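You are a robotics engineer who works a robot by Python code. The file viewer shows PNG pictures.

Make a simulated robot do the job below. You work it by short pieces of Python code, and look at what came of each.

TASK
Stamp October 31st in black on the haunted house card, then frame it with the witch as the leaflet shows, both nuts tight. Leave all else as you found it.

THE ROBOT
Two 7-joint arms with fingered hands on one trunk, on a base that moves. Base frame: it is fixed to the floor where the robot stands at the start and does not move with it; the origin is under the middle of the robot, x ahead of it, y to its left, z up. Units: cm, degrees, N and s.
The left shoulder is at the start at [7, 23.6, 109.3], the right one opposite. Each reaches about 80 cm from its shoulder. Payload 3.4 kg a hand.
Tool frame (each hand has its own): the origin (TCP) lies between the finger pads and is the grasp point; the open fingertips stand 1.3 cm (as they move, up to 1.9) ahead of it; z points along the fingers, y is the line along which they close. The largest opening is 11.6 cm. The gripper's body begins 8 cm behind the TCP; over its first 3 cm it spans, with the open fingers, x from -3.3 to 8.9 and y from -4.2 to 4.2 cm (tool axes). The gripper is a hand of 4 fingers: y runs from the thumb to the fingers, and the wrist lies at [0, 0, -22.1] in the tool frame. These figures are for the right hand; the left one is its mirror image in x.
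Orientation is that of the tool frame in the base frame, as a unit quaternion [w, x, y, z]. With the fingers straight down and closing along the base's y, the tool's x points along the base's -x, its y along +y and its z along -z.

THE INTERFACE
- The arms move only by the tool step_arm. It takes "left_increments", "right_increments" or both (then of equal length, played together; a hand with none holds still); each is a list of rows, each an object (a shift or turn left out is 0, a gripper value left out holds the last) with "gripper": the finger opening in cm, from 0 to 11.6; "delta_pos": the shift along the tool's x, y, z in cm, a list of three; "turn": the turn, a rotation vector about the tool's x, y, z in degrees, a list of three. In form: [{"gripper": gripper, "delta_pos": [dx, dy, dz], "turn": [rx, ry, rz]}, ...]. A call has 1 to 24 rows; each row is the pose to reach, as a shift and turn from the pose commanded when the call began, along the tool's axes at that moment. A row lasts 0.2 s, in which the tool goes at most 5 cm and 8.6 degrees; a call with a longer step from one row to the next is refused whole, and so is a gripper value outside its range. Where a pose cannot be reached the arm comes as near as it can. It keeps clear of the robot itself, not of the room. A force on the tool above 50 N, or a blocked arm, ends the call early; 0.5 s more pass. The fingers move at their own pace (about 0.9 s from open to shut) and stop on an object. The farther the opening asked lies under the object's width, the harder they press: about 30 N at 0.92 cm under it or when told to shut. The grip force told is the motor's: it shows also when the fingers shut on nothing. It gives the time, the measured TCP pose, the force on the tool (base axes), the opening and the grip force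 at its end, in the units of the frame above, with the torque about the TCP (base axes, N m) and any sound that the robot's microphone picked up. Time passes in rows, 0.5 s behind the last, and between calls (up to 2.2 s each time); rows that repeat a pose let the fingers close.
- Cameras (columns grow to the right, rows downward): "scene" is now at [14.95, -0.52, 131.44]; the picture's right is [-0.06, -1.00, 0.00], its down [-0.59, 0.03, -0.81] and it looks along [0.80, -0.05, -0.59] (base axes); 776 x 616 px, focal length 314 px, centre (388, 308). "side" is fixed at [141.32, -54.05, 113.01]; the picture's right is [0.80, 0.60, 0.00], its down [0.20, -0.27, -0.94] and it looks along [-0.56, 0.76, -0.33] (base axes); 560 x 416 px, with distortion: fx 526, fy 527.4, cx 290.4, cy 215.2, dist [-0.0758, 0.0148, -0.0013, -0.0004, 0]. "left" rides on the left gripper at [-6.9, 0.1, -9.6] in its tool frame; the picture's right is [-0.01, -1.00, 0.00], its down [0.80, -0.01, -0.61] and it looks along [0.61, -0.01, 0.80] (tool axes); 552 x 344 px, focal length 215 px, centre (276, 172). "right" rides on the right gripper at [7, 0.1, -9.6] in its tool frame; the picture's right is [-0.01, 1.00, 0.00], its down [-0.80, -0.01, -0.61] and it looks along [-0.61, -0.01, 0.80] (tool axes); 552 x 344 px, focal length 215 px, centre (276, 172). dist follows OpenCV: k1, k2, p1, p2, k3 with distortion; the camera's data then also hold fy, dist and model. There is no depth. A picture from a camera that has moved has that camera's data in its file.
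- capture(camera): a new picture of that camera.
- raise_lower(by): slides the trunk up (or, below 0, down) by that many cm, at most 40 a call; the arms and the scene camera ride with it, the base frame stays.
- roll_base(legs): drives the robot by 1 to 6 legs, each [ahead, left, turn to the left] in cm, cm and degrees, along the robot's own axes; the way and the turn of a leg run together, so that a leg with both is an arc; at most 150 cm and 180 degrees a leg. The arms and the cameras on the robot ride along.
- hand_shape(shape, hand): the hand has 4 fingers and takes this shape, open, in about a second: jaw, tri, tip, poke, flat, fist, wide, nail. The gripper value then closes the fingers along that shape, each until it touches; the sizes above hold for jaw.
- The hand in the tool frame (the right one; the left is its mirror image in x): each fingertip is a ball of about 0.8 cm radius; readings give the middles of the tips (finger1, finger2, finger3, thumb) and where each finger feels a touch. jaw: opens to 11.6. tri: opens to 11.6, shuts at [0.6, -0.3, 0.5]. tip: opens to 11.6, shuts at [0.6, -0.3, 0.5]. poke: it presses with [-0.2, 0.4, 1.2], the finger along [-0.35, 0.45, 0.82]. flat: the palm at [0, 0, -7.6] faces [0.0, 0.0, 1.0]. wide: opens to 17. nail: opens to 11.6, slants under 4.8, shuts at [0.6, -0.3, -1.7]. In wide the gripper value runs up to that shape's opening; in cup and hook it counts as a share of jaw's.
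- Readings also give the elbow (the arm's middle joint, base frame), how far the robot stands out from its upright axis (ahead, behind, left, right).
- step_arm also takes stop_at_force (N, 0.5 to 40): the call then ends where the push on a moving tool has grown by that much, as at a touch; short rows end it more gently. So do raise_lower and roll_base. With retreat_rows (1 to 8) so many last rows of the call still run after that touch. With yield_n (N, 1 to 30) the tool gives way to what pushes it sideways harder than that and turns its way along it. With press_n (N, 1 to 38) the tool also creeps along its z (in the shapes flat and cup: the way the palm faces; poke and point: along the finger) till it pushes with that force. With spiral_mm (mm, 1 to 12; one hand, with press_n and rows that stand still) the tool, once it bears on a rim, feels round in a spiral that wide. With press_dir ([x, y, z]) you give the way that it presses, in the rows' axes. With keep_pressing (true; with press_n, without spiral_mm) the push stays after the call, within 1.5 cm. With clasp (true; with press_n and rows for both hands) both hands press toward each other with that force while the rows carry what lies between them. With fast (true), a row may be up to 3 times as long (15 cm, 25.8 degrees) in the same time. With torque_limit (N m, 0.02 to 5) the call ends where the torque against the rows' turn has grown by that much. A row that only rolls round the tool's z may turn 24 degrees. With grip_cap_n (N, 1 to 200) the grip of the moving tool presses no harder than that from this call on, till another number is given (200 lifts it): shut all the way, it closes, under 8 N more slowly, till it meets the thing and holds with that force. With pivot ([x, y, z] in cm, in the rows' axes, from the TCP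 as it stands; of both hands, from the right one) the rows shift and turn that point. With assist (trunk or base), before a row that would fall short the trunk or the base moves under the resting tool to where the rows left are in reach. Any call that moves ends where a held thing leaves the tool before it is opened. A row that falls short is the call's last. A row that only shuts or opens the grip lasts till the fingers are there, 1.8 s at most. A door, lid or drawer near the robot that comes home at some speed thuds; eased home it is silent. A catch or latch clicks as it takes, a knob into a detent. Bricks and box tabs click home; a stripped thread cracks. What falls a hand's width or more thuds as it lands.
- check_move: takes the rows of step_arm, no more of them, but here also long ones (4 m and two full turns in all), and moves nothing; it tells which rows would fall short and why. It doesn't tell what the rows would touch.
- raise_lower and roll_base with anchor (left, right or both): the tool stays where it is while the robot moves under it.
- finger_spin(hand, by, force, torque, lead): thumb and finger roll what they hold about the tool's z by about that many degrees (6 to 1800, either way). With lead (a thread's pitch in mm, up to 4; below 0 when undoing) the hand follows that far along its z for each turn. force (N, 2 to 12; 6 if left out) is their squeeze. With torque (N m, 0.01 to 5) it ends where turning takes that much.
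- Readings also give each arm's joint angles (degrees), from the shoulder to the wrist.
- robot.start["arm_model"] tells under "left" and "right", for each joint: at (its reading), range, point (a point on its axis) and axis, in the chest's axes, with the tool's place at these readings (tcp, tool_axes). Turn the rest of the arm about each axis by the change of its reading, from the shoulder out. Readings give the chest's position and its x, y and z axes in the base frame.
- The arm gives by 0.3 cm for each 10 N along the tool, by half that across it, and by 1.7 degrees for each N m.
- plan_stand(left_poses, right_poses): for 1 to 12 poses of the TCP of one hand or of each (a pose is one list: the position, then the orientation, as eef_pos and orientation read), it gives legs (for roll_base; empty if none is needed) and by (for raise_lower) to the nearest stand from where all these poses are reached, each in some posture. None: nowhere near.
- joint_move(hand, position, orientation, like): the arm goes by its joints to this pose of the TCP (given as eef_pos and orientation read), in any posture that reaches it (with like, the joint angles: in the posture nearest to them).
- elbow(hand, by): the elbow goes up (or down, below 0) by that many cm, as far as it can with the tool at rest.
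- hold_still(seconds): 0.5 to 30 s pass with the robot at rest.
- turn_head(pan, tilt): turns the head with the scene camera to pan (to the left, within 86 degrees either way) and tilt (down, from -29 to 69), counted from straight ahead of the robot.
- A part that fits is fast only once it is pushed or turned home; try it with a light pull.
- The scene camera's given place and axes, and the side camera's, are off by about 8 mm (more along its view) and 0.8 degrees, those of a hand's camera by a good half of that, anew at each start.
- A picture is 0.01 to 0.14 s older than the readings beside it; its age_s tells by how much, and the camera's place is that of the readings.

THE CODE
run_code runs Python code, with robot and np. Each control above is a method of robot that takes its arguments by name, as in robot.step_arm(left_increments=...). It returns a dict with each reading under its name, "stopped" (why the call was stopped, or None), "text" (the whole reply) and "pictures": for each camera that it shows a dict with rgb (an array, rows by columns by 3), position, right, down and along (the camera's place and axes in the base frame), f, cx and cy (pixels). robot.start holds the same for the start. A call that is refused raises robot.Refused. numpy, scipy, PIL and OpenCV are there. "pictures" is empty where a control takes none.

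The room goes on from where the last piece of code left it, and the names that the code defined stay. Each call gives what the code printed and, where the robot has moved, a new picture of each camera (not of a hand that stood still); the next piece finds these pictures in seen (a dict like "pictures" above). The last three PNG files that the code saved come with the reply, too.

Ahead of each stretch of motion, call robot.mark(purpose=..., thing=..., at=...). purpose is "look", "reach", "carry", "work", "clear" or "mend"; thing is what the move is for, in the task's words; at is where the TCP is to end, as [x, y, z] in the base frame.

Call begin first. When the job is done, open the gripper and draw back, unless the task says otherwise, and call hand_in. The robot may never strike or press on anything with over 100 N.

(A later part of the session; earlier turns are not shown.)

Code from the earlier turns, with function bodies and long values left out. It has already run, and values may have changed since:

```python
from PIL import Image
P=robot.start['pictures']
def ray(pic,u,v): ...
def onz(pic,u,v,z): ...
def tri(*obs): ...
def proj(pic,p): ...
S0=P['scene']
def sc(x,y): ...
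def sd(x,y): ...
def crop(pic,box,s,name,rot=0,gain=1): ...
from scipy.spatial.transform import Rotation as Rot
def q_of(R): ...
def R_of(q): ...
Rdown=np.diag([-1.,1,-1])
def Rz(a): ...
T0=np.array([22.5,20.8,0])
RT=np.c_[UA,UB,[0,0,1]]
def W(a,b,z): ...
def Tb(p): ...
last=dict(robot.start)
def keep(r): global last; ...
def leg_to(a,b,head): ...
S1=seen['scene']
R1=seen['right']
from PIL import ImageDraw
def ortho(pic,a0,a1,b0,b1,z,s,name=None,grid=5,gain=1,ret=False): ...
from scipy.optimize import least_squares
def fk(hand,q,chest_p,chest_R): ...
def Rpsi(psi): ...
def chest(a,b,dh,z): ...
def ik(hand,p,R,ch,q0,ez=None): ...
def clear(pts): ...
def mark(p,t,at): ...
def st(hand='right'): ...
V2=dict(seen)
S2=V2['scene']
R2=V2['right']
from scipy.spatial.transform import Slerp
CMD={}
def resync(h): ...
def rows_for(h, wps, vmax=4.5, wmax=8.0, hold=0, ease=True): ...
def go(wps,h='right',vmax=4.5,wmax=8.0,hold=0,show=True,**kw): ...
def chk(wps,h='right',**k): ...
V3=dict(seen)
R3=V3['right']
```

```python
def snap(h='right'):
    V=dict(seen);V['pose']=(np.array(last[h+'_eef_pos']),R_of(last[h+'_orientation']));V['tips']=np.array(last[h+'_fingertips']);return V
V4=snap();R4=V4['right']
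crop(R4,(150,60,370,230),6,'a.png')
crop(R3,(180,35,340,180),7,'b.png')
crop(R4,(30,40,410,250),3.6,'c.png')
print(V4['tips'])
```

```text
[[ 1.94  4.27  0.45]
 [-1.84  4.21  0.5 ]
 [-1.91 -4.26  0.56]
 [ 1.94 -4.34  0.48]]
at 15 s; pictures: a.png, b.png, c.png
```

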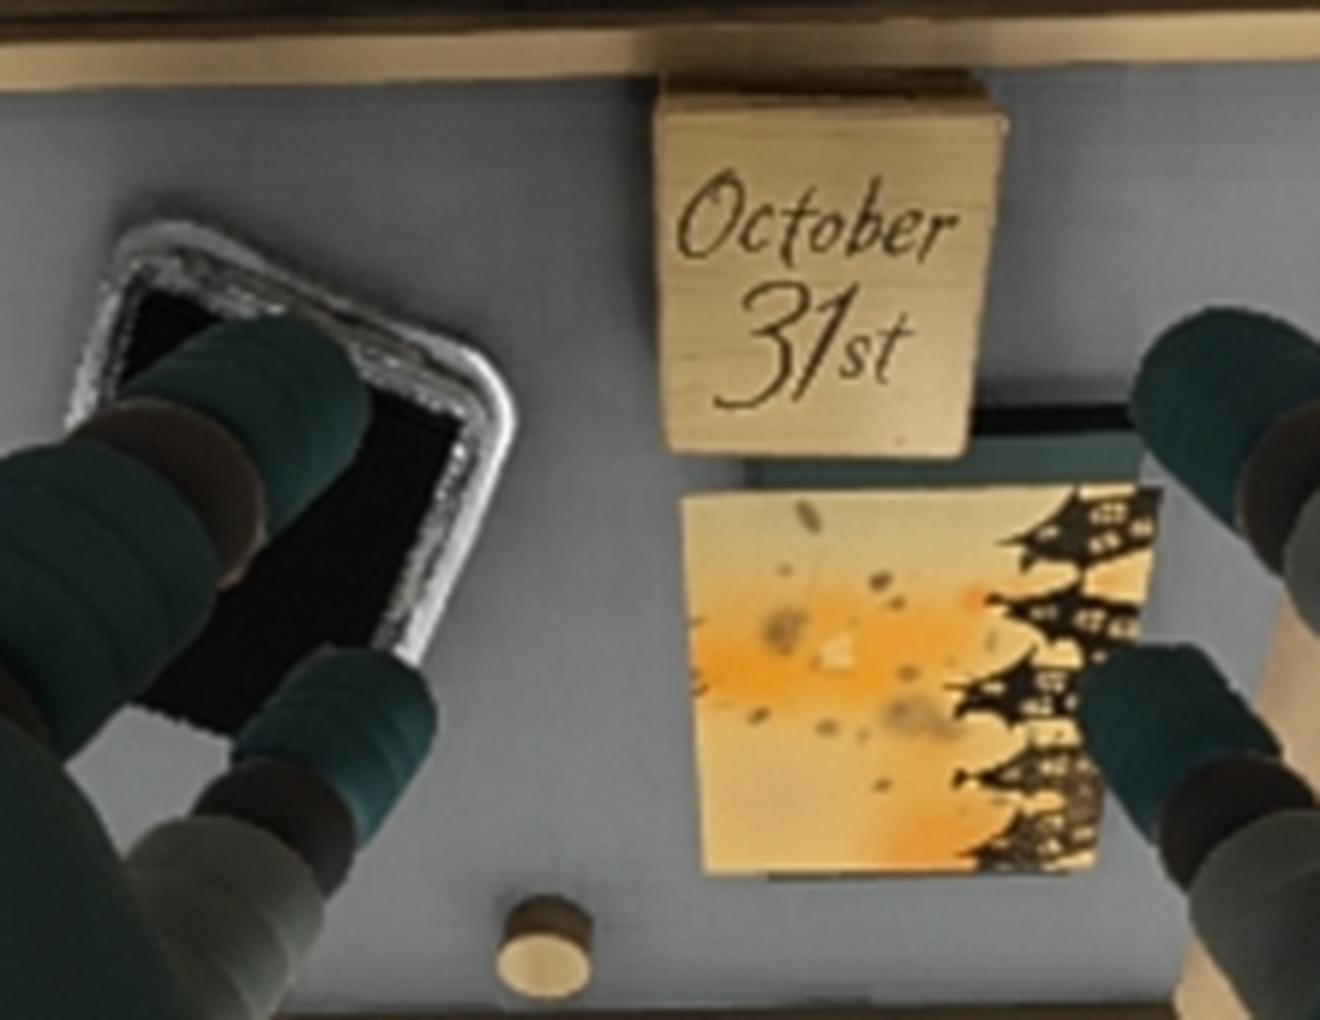

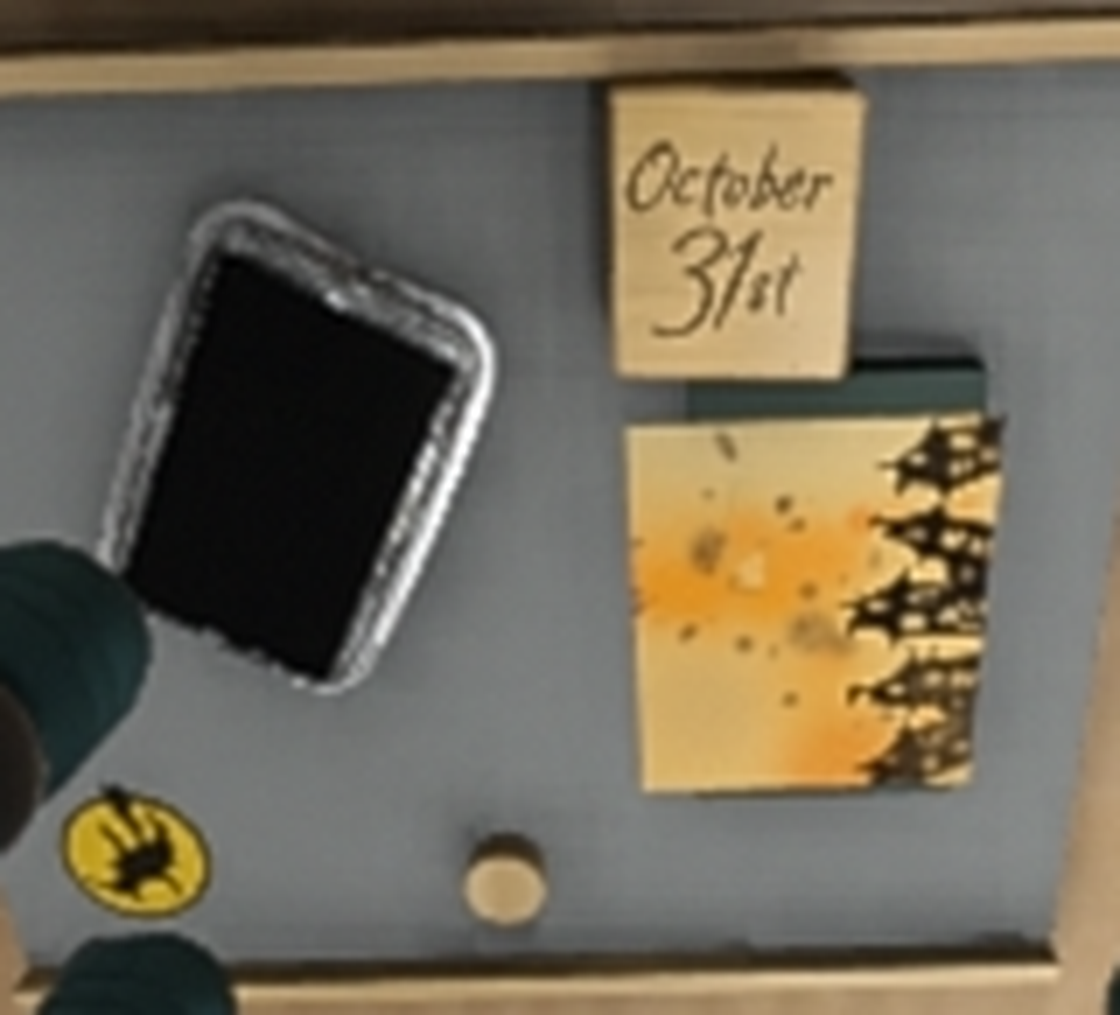

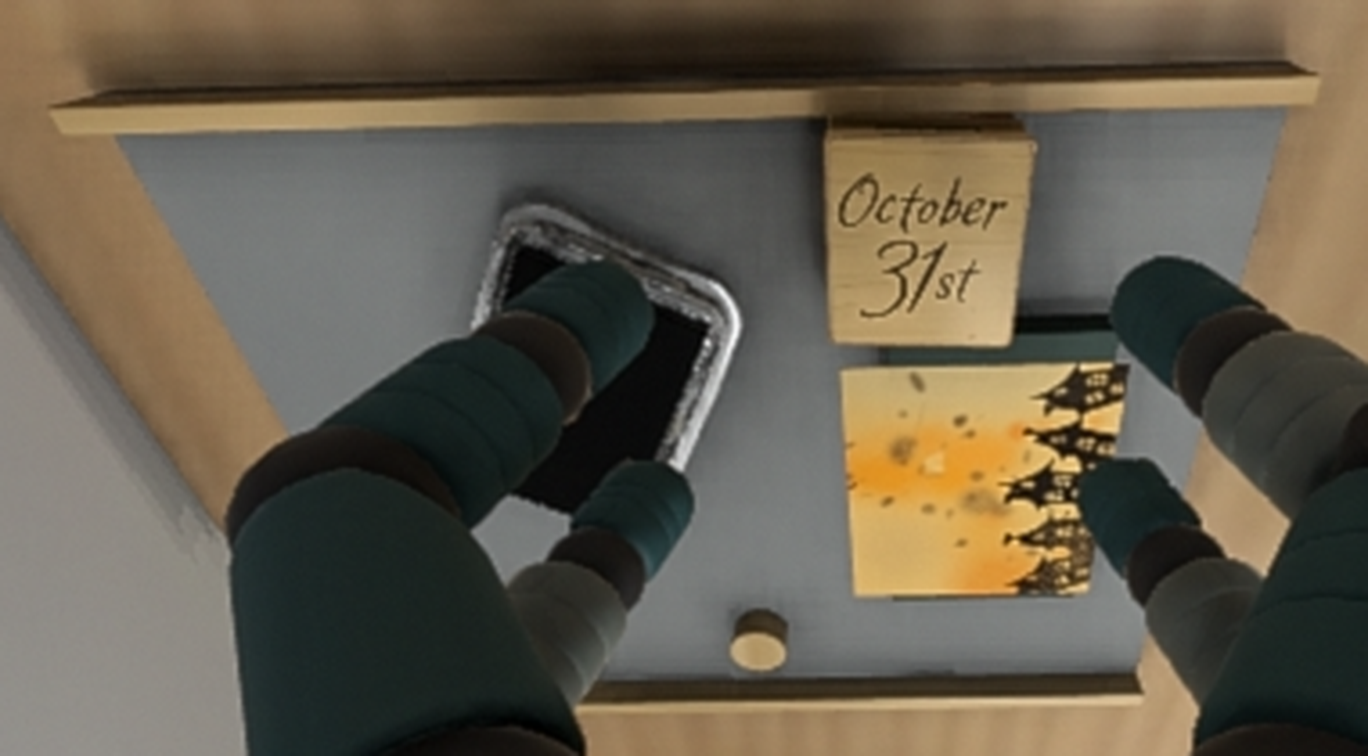

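```python
PICS={'S0':(S0,'scene'),'S1':(S1,'scene'),'S2':(S2,'scene'),'D':(V2['side'],'side'),'R1':(R1,'right'),'R2':(R2,'right'),'R3':(R3,'right'),'R4':(R4,'right')}
OBS=[]
def ob(key,box,s,rot=False,**pts):
    for n,(x,y) in pts.items():
        if rot: u,v=box[2]-x/s,box[3]-y/s
        else: u,v=box[0]+x/s,box[1]+y/s
        OBS.append((key,n,u,v))
# card corners: cFL (far-left), cFR, cNL, cNR ; stamp top: sFL,sFR,sNL,sNR ; pad top
ob('R4',(150,60),6,cFR=(680,495),cFL=(703,875),cNL=(1092,868),cNR=(1164,486),sFR=(653,109),sNR=(1007,113),sNL=(966,460),sFL=(667,454),knob=(544,964),pNR=(461,422),pFR=(140,287))
ob('R4',(30,40),3.6,r2F=(57,122),r2N=(1317,89),r1N=(1142,697))
ob('R3',(180,35),7,cFR=(625,427),cFL=(643,795),cNL=(969,788),cNR=(1005,416),sFR=(609,90),sNR=(867,93),sNL=(848,381),sFL=(617,378),knob=(505,888),witch=(137,855),pNR=(457,368),pFR=(222,250),pNL=(327,682),r1N=(1058,968))
ob('R2',(10,0,330,135),4.5,True,cFL=(251,458),cFR=(478,518),sFL=(518,524),knob=(203,340),witch=(263,132),pFL=(428,203),pFR=(580,322),pNR=(517,427),pNL=(362,290),r1F=(206,37),r2F=(645,126),
   kFL=(863,250),kFR=(1083,301),kNL=(892,456),kNR=(1135,522),fFL=(785,192),fFR=(1287,311),fNL=(806,483))
ob('S2',(295,235),5.5,cFL=(293,579),cFR=(497,508),cNR=(569,671),cNL=(356,756),sFL=(527,480),sFR=(636,447),sNR=(676,541),sNL=(562,578),knob=(199,530),witch=(153,355),pFL=(333,317),pFR=(508,335),pNR=(495,434),pNL=(313,415),r1F=(45,301),r2F=(492,165),r1N=(229,888),r2N=(755,684),
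   kFL=(706,165),kFR=(872,115),kNL=(778,294),kNR=(949,239),fFL=(626,157),fFR=(1008,42),fNL=(727,347),fNR=(1133,216))
ob('D',(205,225),8,cNL=(226,248),cFL=(631,223),cNR=(273,460),sNL=(484,408),sFL=(737,393),sFR=(783,526),sNR=(510,545),knob=(781,157),witch=(1236,184),pNL=(1025,246),pFL=(1272,279),r1N=(59,152),r1F=(1360,61),r2N=(124,665))
ob('D',(180,200),3.5,kNL=(661,482),kFL=(886,459),kFR=(1003,615),kNR=(751,646),fNL=(585,437),fFL=(892,406),r2F=(864,313))
ob('R1',(0,0,552,230),2.6,True,kFL=(747,60),kFR=(826,60),kNL=(751,113),kNR=(835,113),fFL=(722,50),fFR=(896,49),fNL=(721,125),fNR=(914,123),witch=(516,72),sFL=(607,149),sFR=(658,148),sNL=(604,187),sNR=(657,186),cFL=(510,157),cFR=(596,156),r2F=(668,41))
def corr(pic,x):
    Rc=np.c_[pic['right'],pic['down'],pic['along']];U,_,Vt=np.linalg.svd(Rc);Rc=U@Vt
    p=dict(pic);p['position']=np.array(pic['position'])+Rc@x[:3];Rn=Rc@Rot.from_rotvec(np.radians(x[3:6])).as_matrix()
    p['right'],p['down'],p['along']=Rn.T;return p
CAMS=['right','scene','side','left'];CAL={c:np.zeros(6) for c in CAMS};PT={};FIX={}
EXTRA=[]
def bundle(show=True):
    global CP
    names=sorted({o[1] for o in OBS});keys=sorted({o[0] for o in OBS})
    names=[n for n in names if sum(o[1]==n for o in OBS)>1]
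    obs={k:[o for o in OBS if o[0]==k and o[1] in names] for k in keys}
    x0=np.concatenate([CAL[c] for c in CAMS]+[np.zeros(6*len(keys))]+[Tb(tri(*[(PICS[o[0]][0],o[2],o[3]) for o in OBS if o[1]==n])[0]) for n in names])
    nc=24+6*len(keys)
    def un(x):
        return {c:x[6*i:6*i+6] for i,c in enumerate(CAMS)},{k:x[24+6*i:30+6*i] for i,k in enumerate(keys)},dict(zip(names,x[nc:].reshape(-1,3)))
    def f(x,det=False):
        cal,pp,pt=un(x);e=[];D={}
        for k in keys:
            pic=corr(PICS[k][0],cal[PICS[k][1]]+pp[k])
            if obs[k]:
                d=proj(pic,T0+np.array([pt[o[1]] for o in obs[k]])@RT.T)-np.array([o[2:4] for o in obs[k]])
                e.append(d.ravel()/0.4);D[k]=d
            e.append(pp[k]/np.array([.05]*3+[.15]*3))
        for c in CAMS: e.append(cal[c]/np.array(([.3]*3+[.3]*3) if c in('left','right') else [.5,.5,.9,.5,.5,.5]))
        for fn in EXTRA: e.append(np.atleast_1d(fn(cal,pt)).ravel())
        return D if det else np.concatenate(e)
    s=least_squares(f,x0,loss='soft_l1',f_scale=1.5);cal,pp,pt=un(s.x);CAL.update(cal);PT.update(pt)
    CP={k:corr(PICS[k][0],cal[PICS[k][1]]+pp[k]) for k in keys}
    cov=np.sqrt(np.diag(np.linalg.inv(s.jac.T@s.jac)))
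    if show:
        for i,c in enumerate(CAMS[:3]): print(c,cal[c],'+-',cov[6*i:6*i+6])
        for k,d in f(s.x,True).items(): print(k,'rms %.2f'%np.sqrt((d**2).mean()),[(o[1],dd.round(1)) for o,dd in zip(obs[k],d) if np.abs(dd).max()>1.1])
        for i,n in enumerate(names): print(n,pt[n],end='; ')
        print()
bundle()
```

```text
right [ 0.05  0.11 -0.07  0.24  0.04 -0.05] +- [0.12 0.19 0.23 0.17 0.17 0.19]
scene [ 0.03  0.11  0.88 -0.2   0.46 -0.06] +- [0.29 0.33 0.31 0.28 0.27 0.24]
side [-0.11  0.04  0.43 -0.5  -0.53 -0.55] +- [0.27 0.33 0.35 0.25 0.24 0.29]
D rms 0.20 []
R1 rms 0.37 []
R2 rms 0.24 []
R3 rms 0.22 []
R4 rms 0.13 []
S2 rms 0.23 []
cFL [62.68 38.15 79.09]; cFR [71.51 38.28 79.15]; cNL [62.72 30.2  79.03]; cNR [71.61 30.41 79.04]; fFL [84.12 54.   78.71]; fFR [104.68  53.98  78.77]; fNL [84.04 42.57 78.56]; fNR [103.91  41.75  79.93]; kFL [87.35 52.3  78.68]; kFR [96.19 52.19 78.78]; kNL [87.37 44.28 78.67]; kNR [96.13 44.25 78.7 ]; knob [59.76 41.72 78.95]; pFL [68.14 49.51 79.49]; pFR [75.02 46.03 79.22]; pNL [65.86 45.24 79.42]; pNR [72.75 41.68 79.04]; r1F [56.33 55.19 78.91]; r1N [56.81 27.13 78.79]; r2F [77.8  55.58 79.  ]; r2N [78.34 27.52 78.96]; sFL [72.82 38.38 80.25]; sFR [77.72 38.32 80.28]; sNL [72.71 33.89 80.25]; sNR [77.64 33.82 80.24]; witch [60.17 51.36 77.9 ];
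at 15 s; pictures: none, as the robot has not moved
```

```python
def cal(pic,c='right'): return corr(pic,CAL[c])
for uv in [(680,235),(960,215),(735,170),(875,175),(715,400),(745,408),(885,385)]: print(Tb(onz(CP['R4'],150+uv[0]/6,60+uv[1]/6,80.25)),end=' ')
print()
for uv in [(745,470),(1140,460),(1135,432),(770,878),(1035,872),(947,688),(985,600),(997,543),(952,778)]: print(Tb(onz(CP['R4'],150+uv[0]/6,60+uv[1]/6,79.0)),end=' ')
print()
mark('reach','October 31st stamp',(75.2,36.1,80.0))
r=go([((75.2,36.05,82.3),89.2,5.7)],vmax=3)
```

```text
[76.1  38.05 80.25] [76.35 34.31 80.25] [76.95 37.3  80.25] [76.88 35.47 80.25] [73.7  37.63 80.25] [73.57 37.2  80.25] [73.92 35.17 80.25] 
[71.89 37.22 79.  ] [72.04 30.85 79.  ] [72.53 31.02 79.  ] [62.47 36.79 79.  ] [62.62 31.35 79.  ] [67.4  33.57 79.  ] [69.33 33.07 79.  ] [70.49 32.99 79.  ] [65.2  33.28 79.  ] 
right t 16.1 tcp [75.44 35.98 82.31] psi,tilts [89.21 -0.23  0.34] w 5.63 grip 0.1 F [ 0.14 -0.   -0.1 ] T [-0.02  0.01 -0.01] 
   elbow [100.19  23.26 117.24] q [  57.4   68.1  -92.1  116.5 -117.    67.1   69.1] chest [ 57.99  -5.56 124.4 ] stopped None
  extra {"right joints allow a turn about the tool's z of": [100.0, -240.0]}
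at 16 s; pictures: scene, right, side
```

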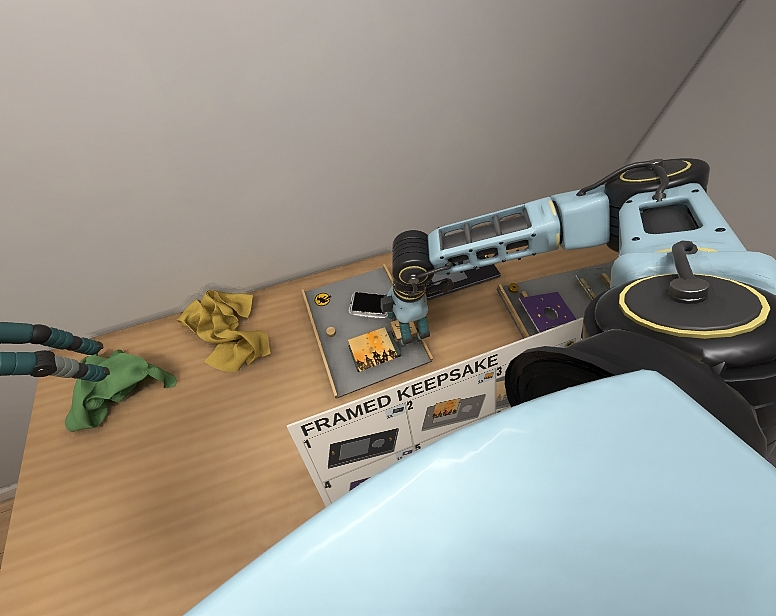

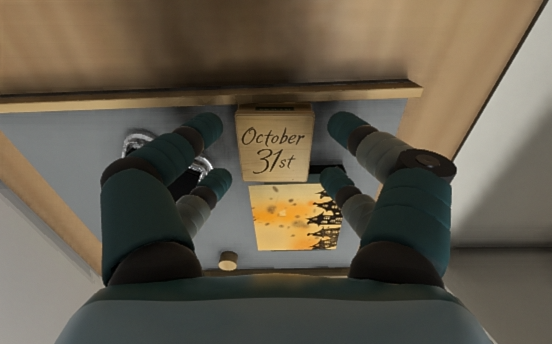

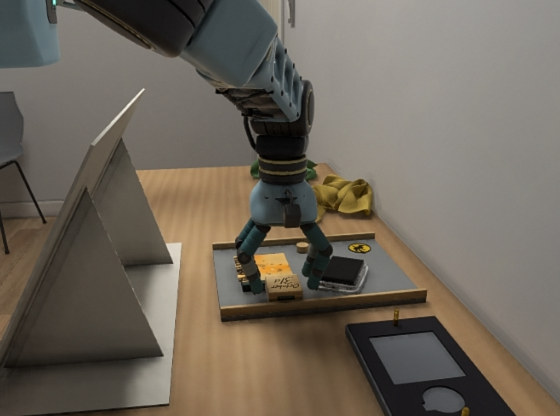

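```python
V5=snap();R5=V5['right']
c=robot.capture(camera='right');print({k:v for k,v in c.items() if k not in('pictures',)})
def camR(p):
    Rc=np.c_[p['right'],p['down'],p['along']];U,_,Vt=np.linalg.svd(Rc);return U@Vt
MOUNT={}
for h in ('right','left'):
    Rt=R_of(robot.start[h+'_orientation']);MOUNT[h]=(Rt.T@(P[h]['position']-np.array(robot.start[h+'_eef_pos'])),Rt.T@camR(P[h]))
print(MOUNT['right'])
def toolpose(pic,h='right'):
    Rt=camR(pic)@MOUNT[h][1].T;return np.array(pic['position'])-Rt@MOUNT[h][0],Rt
def showpose(pic,h='right'):
    p,Rt=toolpose(pic,h);print('pic pose',Tb(p),Rot.from_matrix(RT.T@Rt@(Rz(90)@Rdown).T).as_euler('ZYX',degrees=True))
for p in (R3,R4,R5,c['pictures']['right']): showpose(p)
def overlay(pic,box,s,name,pts=(),lines=(),balls=(),gain=1):
    a=pic['rgb']
    if gain!=1: a=(255*(a/255.)**(1/gain)).astype(np.uint8)
    im=Image.fromarray(a).crop(box);im=im.resize((int(im.width*s),int(im.height*s)),Image.LANCZOS);d=ImageDraw.Draw(im)
    f=lambda p:(proj(pic,T0+np.atleast_2d(p)@RT.T)-np.array(box[:2]))*s
    for p in pts:
        x,y=f(p)[0];d.line([(x-6,y),(x+6,y)],fill=(255,0,0));d.line([(x,y-6),(x,y+6)],fill=(255,0,0))
    for L in lines: d.line([tuple(q) for q in f(np.array(L))],fill=(0,255,0))
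    for p in balls:
        v=p-Tb(pic['position']);v/=np.linalg.norm(v);e1=np.cross(v,[0,1,0.1]);e1/=np.linalg.norm(e1);e2=np.cross(v,e1);t=np.linspace(0,2*np.pi,40)[:,None]
        d.line([tuple(q) for q in f(p+0.8*(np.cos(t)*e1+np.sin(t)*e2))],fill=(255,255,0))
    im.save(name)
def tipsT(pic,h='right',tips=None):
    p,Rt=toolpose(pic,h);return Tb(p+np.array(last[h+'_fingertips'] if tips is None else tips)@Rt.T)
overlay(cal(R5),(170,80,380,270),5,'a.png',pts=[PT[n] for n in ('sFL','sFR','sNL','sNR','cFL','cFR','cNL','knob')],balls=tipsT(R5),gain=1.3)
print(tipsT(R5))
```

```text
{'stopped': None, 'text': 'taken', 'taken': ''}
(array([ 7.13, -0.09, -9.49]), array([[-0.01, -0.8 , -0.61],
       [ 1.  , -0.01, -0.01],
       [-0.  , -0.61,  0.8 ]]))
pic pose [ 74.51  37.18 101.07] [89.89 -0.03  0.24]
pic pose [74.82 36.96 88.05] [90.42 -0.01 -0.02]
pic pose [75.29 35.82 82.31] [89.58 -0.21  0.12]
pic pose [75.29 35.82 82.31] [89.58 -0.21  0.12]
[[77.16 32.16 81.77]
 [73.38 32.22 81.79]
 [73.43 39.42 81.83]
 [77.16 39.37 81.77]]
at 16 s; pictures: a.png
```

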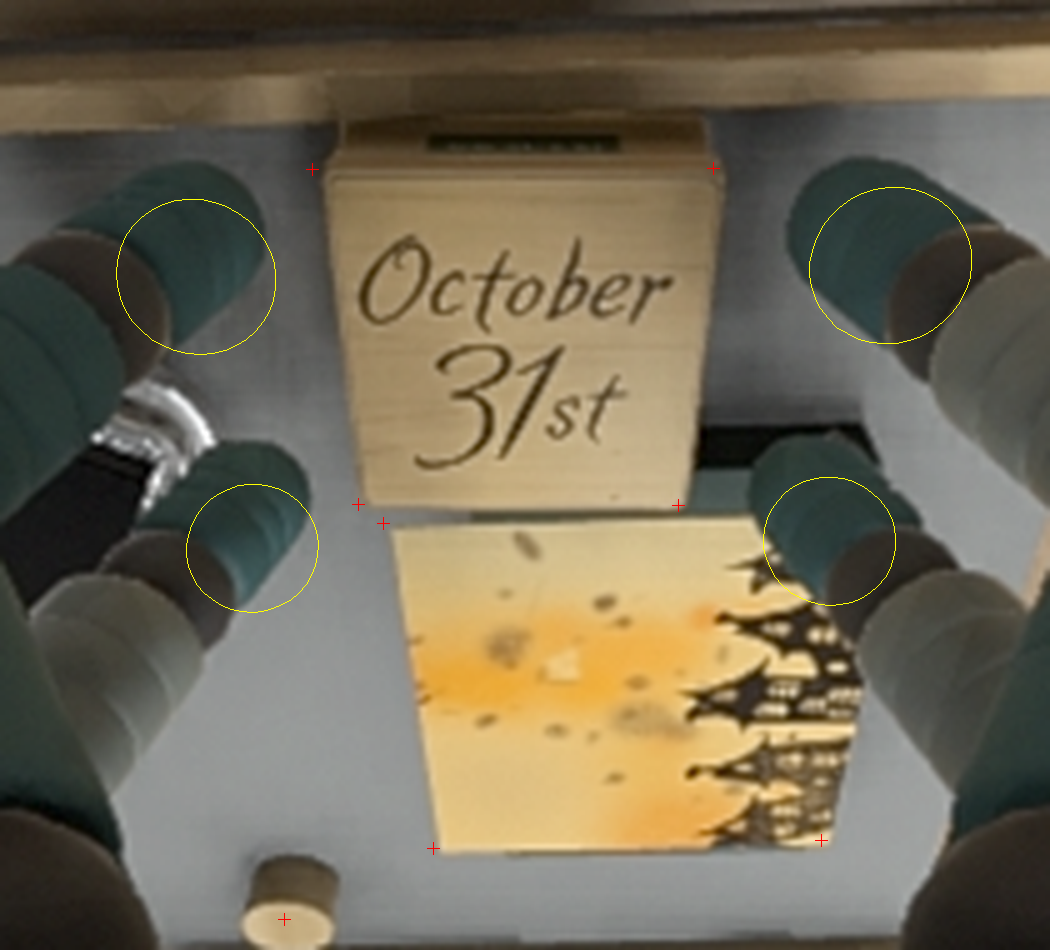

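```python
Rm=np.c_[[-0.01,1,0],[-0.8,-0.01,-0.61],[-0.61,-0.01,0.8]]
ms=[]
for V in (V3,V4,V5):
    p,Rt=V['pose'];ms.append(np.r_[Rt.T@(V['right']['position']-p),Rot.from_matrix(MOUNT['right'][1].T@Rt.T@camR(V['right'])).as_rotvec(degrees=True)]);print(ms[-1])
MOUNT['right']=(np.array([7.0,0.1,-9.6]),MOUNT['right'][1])
for p in (R3,R4,R5): showpose(p)
overlay(corr(V5['side'],CAL['side']),(225,225,345,315),10,'a.png',pts=[PT[n] for n in ('sFL','sFR','sNL','sNR')],balls=tipsT(R5),gain=1.5)
overlay(corr(V4['side'],CAL['side']),(225,185,345,275),10,'b.png',balls=tipsT(R4,tips=V4['tips']),gain=1.5)
overlay(cal(R5),(170,80,380,270),5,'c.png',balls=tipsT(R5),gain=1.3)
```

```text
[ 6.92  0.02 -9.52  0.06  0.12  0.01]
[ 7.02  0.02 -9.41  0.08  0.01 -0.28]
[ 6.94  0.02 -9.51  0.22  0.25 -0.28]
pic pose [ 74.64  37.36 100.96] [89.89 -0.03  0.24]
pic pose [74.95 37.14 87.94] [90.42 -0.01 -0.02]
pic pose [75.42 36.   82.2 ] [89.58 -0.21  0.12]
at 16 s; pictures: a.png, b.png, c.png
```

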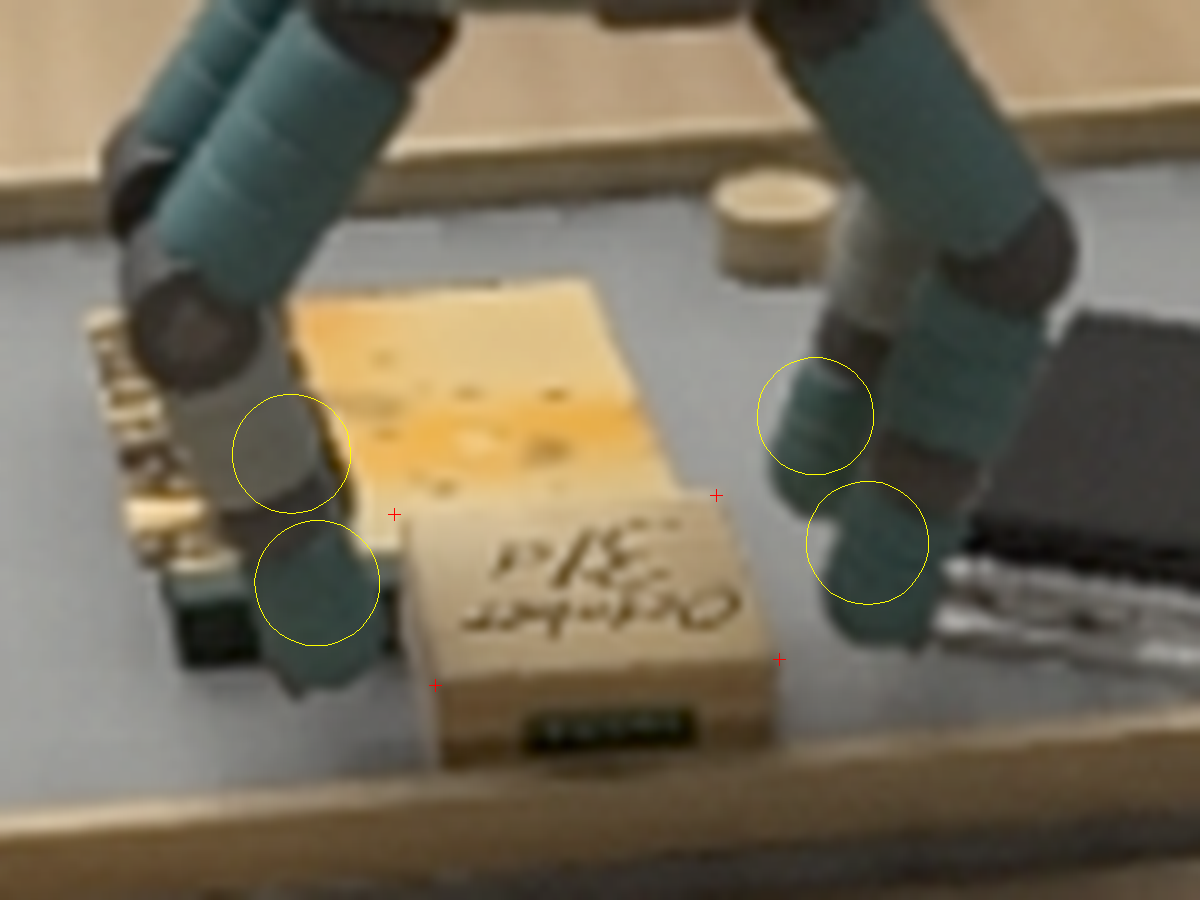

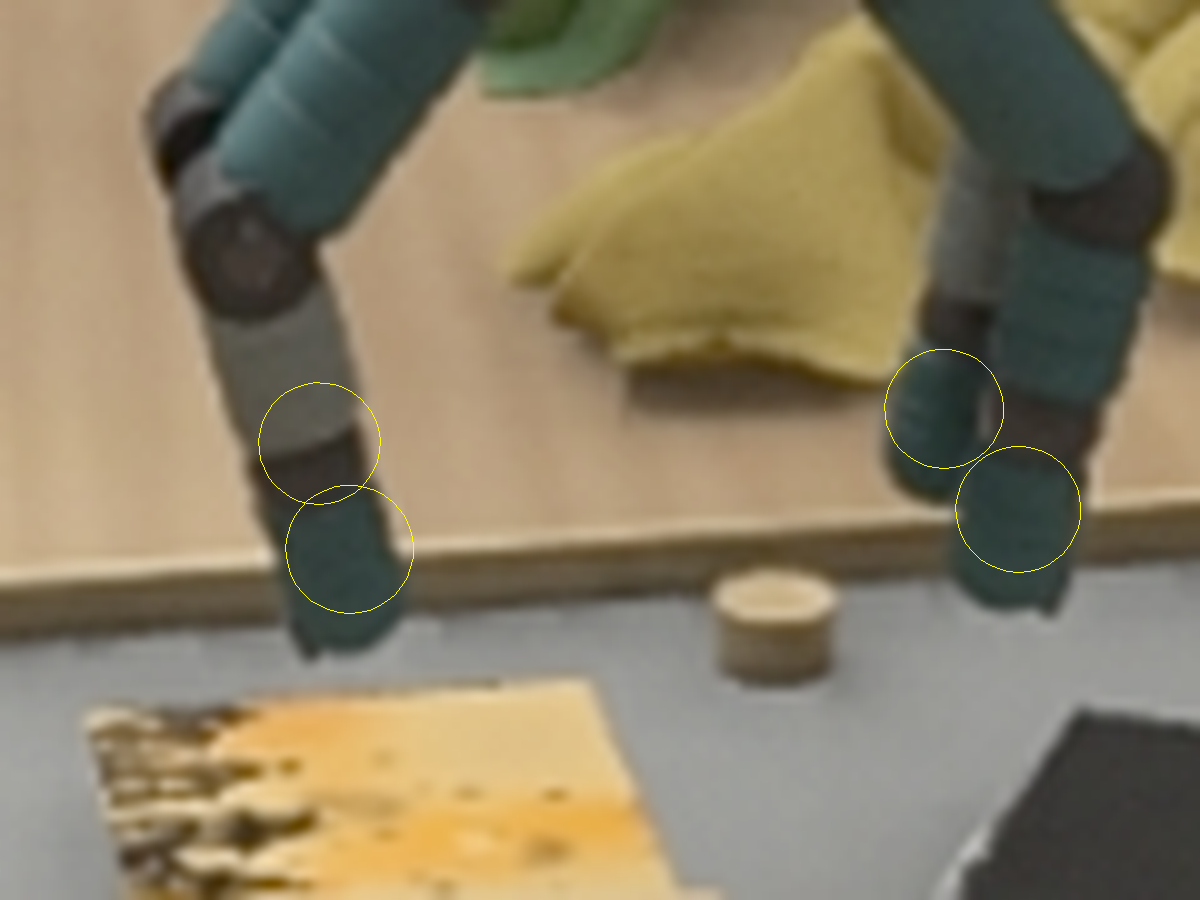

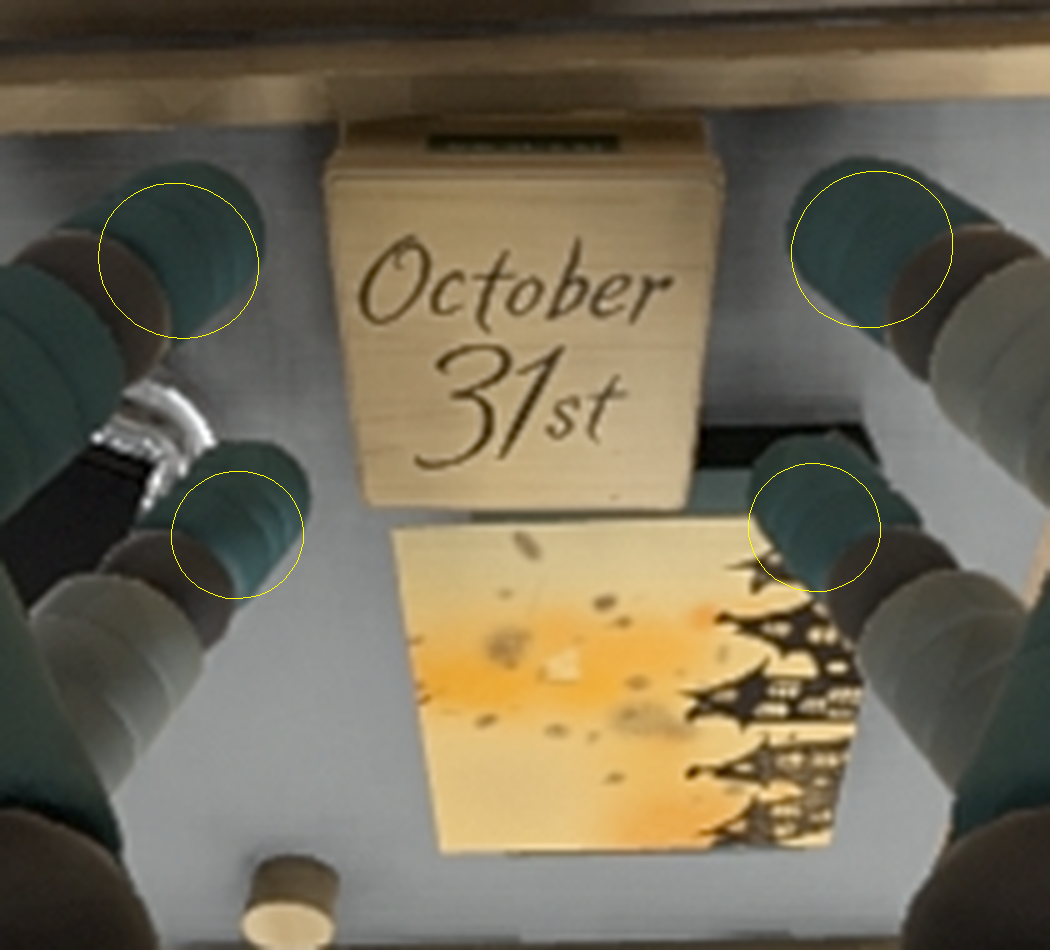

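```python
r=go([((75.1,36.1,80.5),89.2,5.6)],vmax=1.0)
r=go([((75.1,36.1,80.5),89.2,3.4)],hold=1)
print(last['right_fingertips'])
```

```text
right t 16.9 tcp [75.07 36.   80.51] psi,tilts [89.57  0.08  0.21] w 5.63 grip 0.1 F [-0.42  0.16  0.5 ] T [0.04 0.01 0.02] 
   elbow [ 99.41  23.71 116.69] q [  55.7   66.   -92.8  113.8 -118.5   65.4   69.3] chest [ 57.99  -5.54 124.4 ] stopped None
  extra {'right_touch': [None, [-2.63, 3.57, 0.48], None, [2.55, -3.74, 0.46]], "right joints allow a turn about the tool's z of": [100.0, -250.0]}
right t 18.2 tcp [75.07 36.   80.47] psi,tilts [89.46 -0.06  0.15] w 4.22 grip 26.4 F [0.15 0.28 0.  ] T [-0.   -0.01  0.01] 
   elbow [ 99.41  23.71 116.69] q [  55.7   65.9  -92.8  113.8 -118.6   65.3   69.4] chest [ 58.    -5.54 124.4 ] stopped None
  extra {'left_mean force': [0.13, -0.05, 0.03], 'right_mean force': [0.11, -0.19, 0.29], 'right_touch': [[1.93, 2.32, 0.45], [-1.87, 2.34, 0.39], [-1.94, -2.23, 0.4], [1.85, -2.24, 0.26]], "right joints allow a turn about the tool's z of": [100.0, -250.0]}
[[1.89, 2.71, 0.37], [-1.88, 2.7, 0.4], [-1.85, -2.65, 0.44], [1.86, -2.76, 0.31]]
at 18 s; pictures: scene, right, side
```

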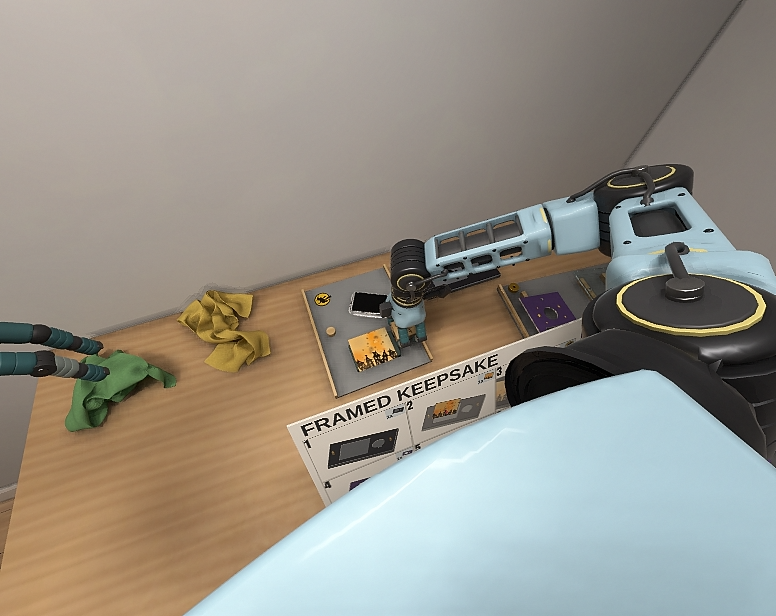

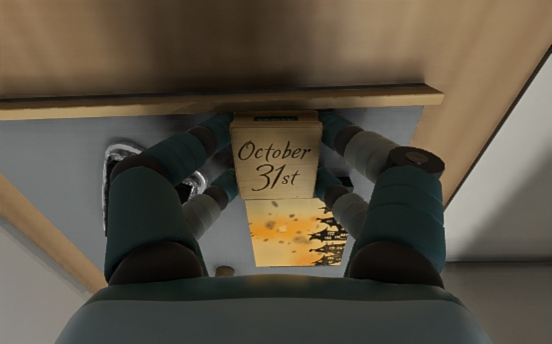

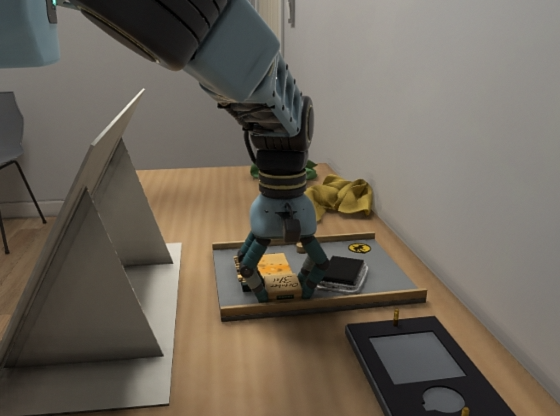

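```python
V6=snap();R6=V6['right']
overlay(corr(V6['side'],CAL['side']),(225,225,345,315),10,'a.png',pts=[PT[n] for n in ('sFL','sFR','sNL','sNR')],balls=tipsT(R6),gain=1.5)
overlay(cal(R6),(170,80,380,280),5,'b.png',pts=[PT[n] for n in ('sFL','sFR','sNL','sNR','cFL','cNL')],balls=tipsT(R6),gain=1.3)
```

```text
at 18 s; pictures: a.png, b.png
```

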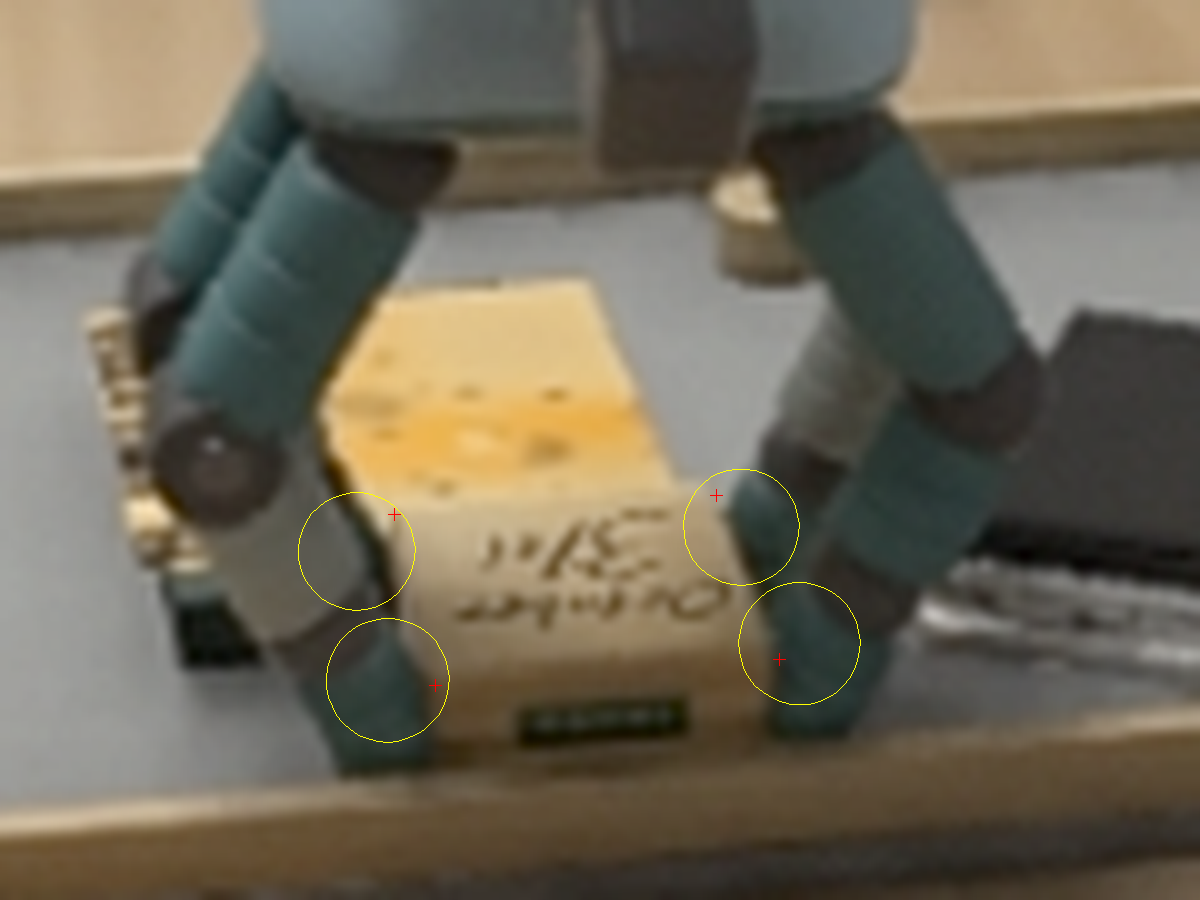

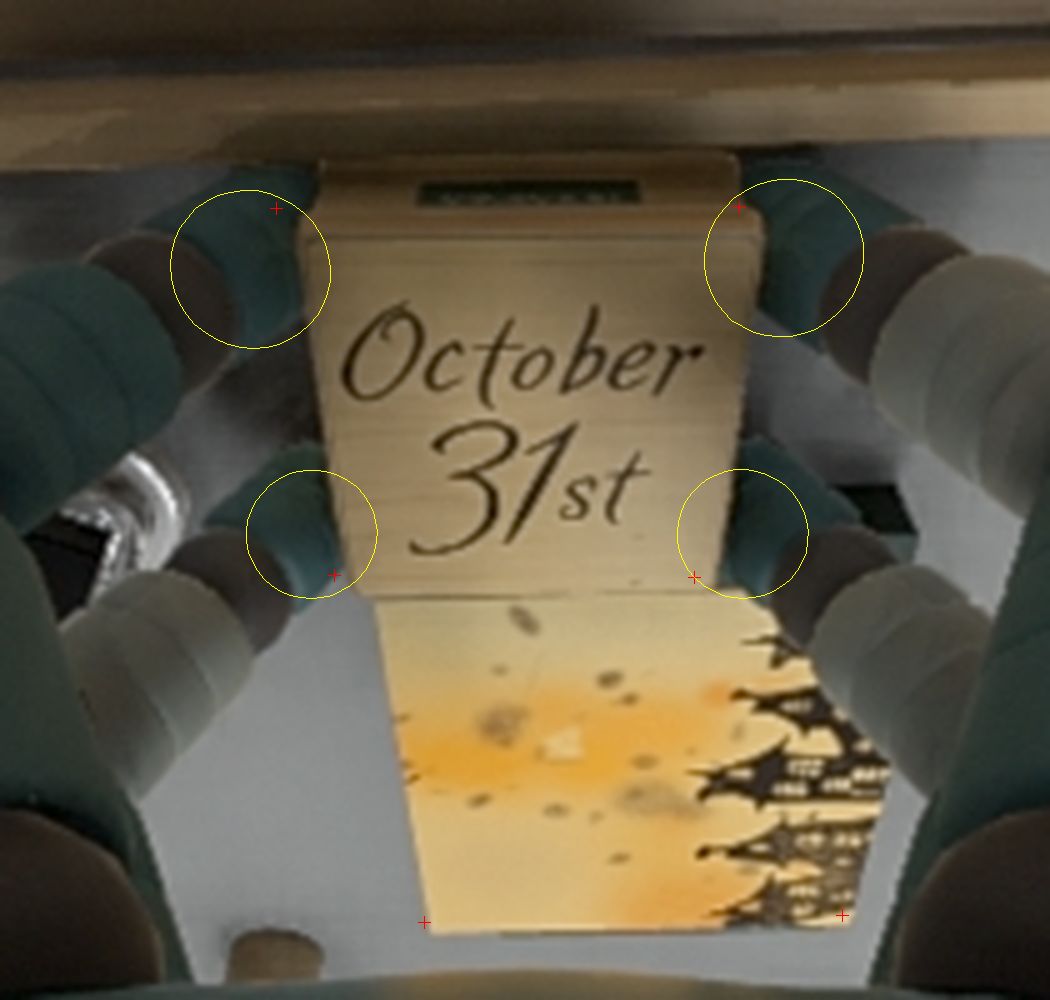

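```python
PICS['R5']=(R5,'right');PICS['R6']=(R6,'right')
ob('R5',(170,80),5,cFR=(391,529),cFL=(438,853),cNL=(831,846),sFR=(324,173),sNR=(726,172),sNL=(688,510),sFL=(366,507),knob=(289,927))
ob('R6',(170,80),5,cFL=(429,935),cNL=(852,927))
TT=np.linspace(0,2*np.pi,48)[:,None]
def ball(pic,p):
    v=p-np.array(pic['position']);v/=np.linalg.norm(v);e1=np.cross(v,[0,1,0.1]);e1/=np.linalg.norm(e1);e2=np.cross(v,e1)
    return proj(pic,p+0.8*(np.cos(TT)*e1+np.sin(TT)*e2))
def idealtips(w): return np.array([[1.9,w/2+.8,.5],[-1.9,w/2+.8,.5],[-1.9,-w/2-.8,.5],[1.9,-w/2-.8,.5]])
def tipres(calx,pt):
    e=[]
    p,Rt=toolpose(R5);tp=p+idealtips(5.63)@Rt.T;pic=corr(R5,calx['right'])
    for i,top,side,sg in ((3,162,266,1),(0,157,787,-1),(2,441,311,1),(1,435,750,-1)):
        b=ball(pic,tp[i]);e+=[(b[:,1].min()-(80+top/5))/1.0,((b[:,0].max() if sg>0 else b[:,0].min())-(170+side/5))/1.0]
    for V,w,y0,L in ((V5,5.63,225,((0,688,380,1),(3,645,823,-1),(2,520,768,-1))),(V4,6.97,185,((0,651,406,1),(3,609,950,-1),(2,503,884,-1)))):
        p,Rt=toolpose(V['right']);tp=p+idealtips(w)@Rt.T;pic=corr(V['side'],calx['side'])
        for i,bot,side,sg in L:
            b=ball(pic,tp[i]);e+=[(b[:,1].max()-(y0+bot/10))/0.8,((b[:,0].max() if sg>0 else b[:,0].min())-(225+side/10))/0.8]
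    return np.array(e)
EXTRA[:]=[tipres]
bundle();print(tipres(CAL,PT))
```

```text
right [-0.04  0.42 -0.42  0.25  0.17  0.02] +- [0.05 0.05 0.1  0.14 0.15 0.16]
scene [ 0.09 -0.1   0.67 -0.18  0.4   0.  ] +- [0.28 0.32 0.22 0.27 0.26 0.23]
side [-0.01 -0.19  0.48 -0.26 -0.62 -0.45] +- [0.24 0.24 0.26 0.2  0.2  0.24]
D rms 0.20 []
R1 rms 0.37 []
R2 rms 0.24 []
R3 rms 0.24 []
R4 rms 0.14 []
R5 rms 0.13 []
R6 rms 0.08 []
S2 rms 0.23 []
cFL [62.68 38.12 79.7 ]; cFR [71.47 38.25 79.74]; cNL [62.74 30.17 79.67]; cNR [71.57 30.4  79.63]; fFL [84.05 53.92 79.23]; fFR [104.56  53.92  79.23]; fNL [83.97 42.53 79.09]; fNR [103.84  41.77  80.32]; kFL [87.27 52.23 79.19]; kFR [96.09 52.12 79.26]; kNL [87.29 44.24 79.19]; kNR [96.04 44.21 79.19]; knob [59.78 41.67 79.59]; pFL [68.12 49.43 80.07]; pFR [74.98 45.97 79.79]; pNL [65.85 45.18 80.01]; pNR [72.72 41.64 79.62]; r1F [56.37 55.07 79.54]; r1N [56.84 27.13 79.44]; r2F [77.74 55.48 79.53]; r2N [78.29 27.52 79.53]; sFL [72.78 38.36 80.81]; sFR [77.66 38.3  80.82]; sNL [72.67 33.88 80.81]; sNR [77.58 33.8  80.79]; witch [60.19 51.27 78.52]; 
[-0.5   0.01 -1.19 -0.02  1.21  0.28  1.12 -0.39 -0.3   0.43 -0.19 -1.3  -0.72 -0.93  0.75  0.79  0.39  0.22 -0.01  0.47]
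at 18 s; pictures: none, as the robot has not moved
```

```python
def intool(pic,u,v,zt,h='right'):
    # point on plane tool z = zt, in tool axes
    p,Rt=toolpose(pic,h);o,d=ray(cal(pic,h),u,v);o=Rt.T@(o-p);d=Rt.T@d;return o+d*(zt-o[2])/d[2]
sc_=np.array([intool(R6,170+x/5,80+y/5,-0.35) for x,y in [(298,232),(765,228),(716,592),(357,597)]]);print(sc_,sc_.mean(0))
padc=np.mean([PT[n] for n in('pFL','pFR','pNL','pNR')],0);print(padc)
mark('carry','stamp to the black ink pad',(70.4,45.55,82.6))
r=go([((75.1,36.1,83.6),89.2,None,2.0),((70.4,45.55,83.6),152.8,None),((70.4,45.55,82.7),152.8,None,1.0)])
```

```text
[[ 2.33 -2.24 -0.35]
 [ 2.32  2.36 -0.35]
 [-2.64  2.34 -0.35]
 [-2.66 -2.2  -0.35]] [-0.16  0.06 -0.35]
[70.42 45.55 79.87]
right t 21.0 tcp [70.49 45.62 82.68] psi,tilts [152.7   -0.04   0.23] w 4.2 grip 25.9 F [ 0.23  0.63 -1.  ] T [ 0.02  0.02 -0.04] 
   elbow [ 93.47  28.87 116.17] q [  65.3   50.3  -92.2   92.1 -107.2   69.6   -3.2] chest [ 58.02  -5.68 124.54] stopped None
  extra {'right_touch': [[1.94, 2.28, 0.44], [-1.88, 2.34, 0.38], [-1.9, -2.28, 0.39], [1.89, -2.22, 0.35]], "right joints allow a turn about the tool's z of": [180.0, -170.0]}
at 21 s; pictures: scene, right, side
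```

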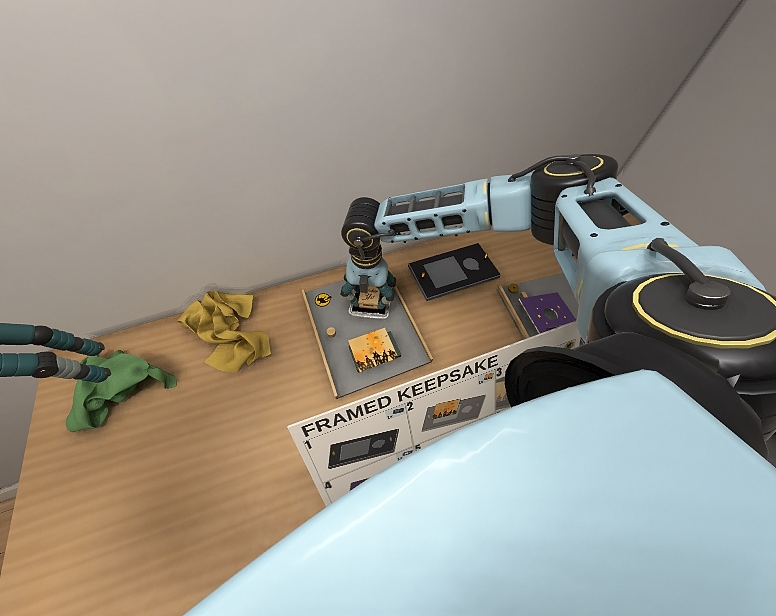

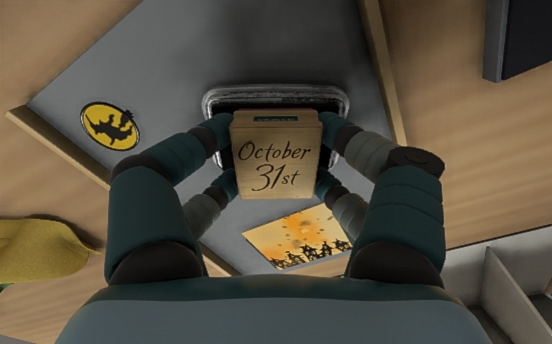

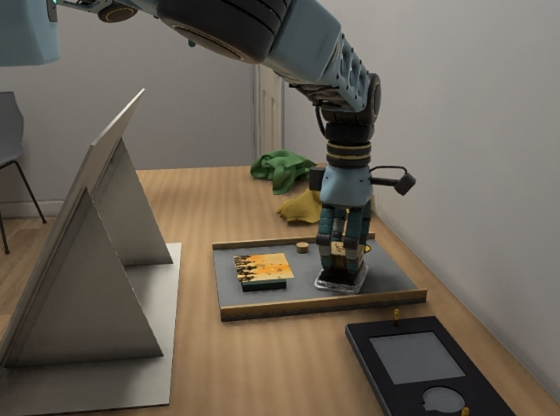

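```python
V7=snap();R7=V7['right']
mark('work','ink the stamp on the black pad',(70.4,45.6,81.8))
r=go([((70.42,45.58,82.7),152.8,None)],hold=8,press_n=12)
V8=snap()
overlay(cal(R7),(180,70,380,230),5,'a.png',pts=[PT[n] for n in('pFL','pFR','pNL','pNR')],gain=1.6)
```

```text
right t 22.9 tcp [70.48 45.76 82.  ] psi,tilts [152.7    0.07   0.25] w 4.2 grip 26.7 F [ 0.2  -0.36 11.3 ] T [-0.15 -0.07  0.01] 
   elbow [ 92.99  29.08 115.86] q [  64.6   49.3  -92.3   90.3 -107.4   68.9   -3.8] chest [ 57.91  -5.67 124.61] stopped None
  extra {'left_mean force': [-0.14, 0.13, -0.08], 'right_mean force': [0.05, -0.25, 10.01], 'right_touch': [[2.0, 2.29, 0.36], [-1.89, 2.21, 0.36], [-1.95, -2.21, 0.43], [1.94, -2.17, 0.32]], "right joints allow a turn about the tool's z of": [180.0, -170.0]}
at 23 s; pictures: scene, right, side, a.png
```

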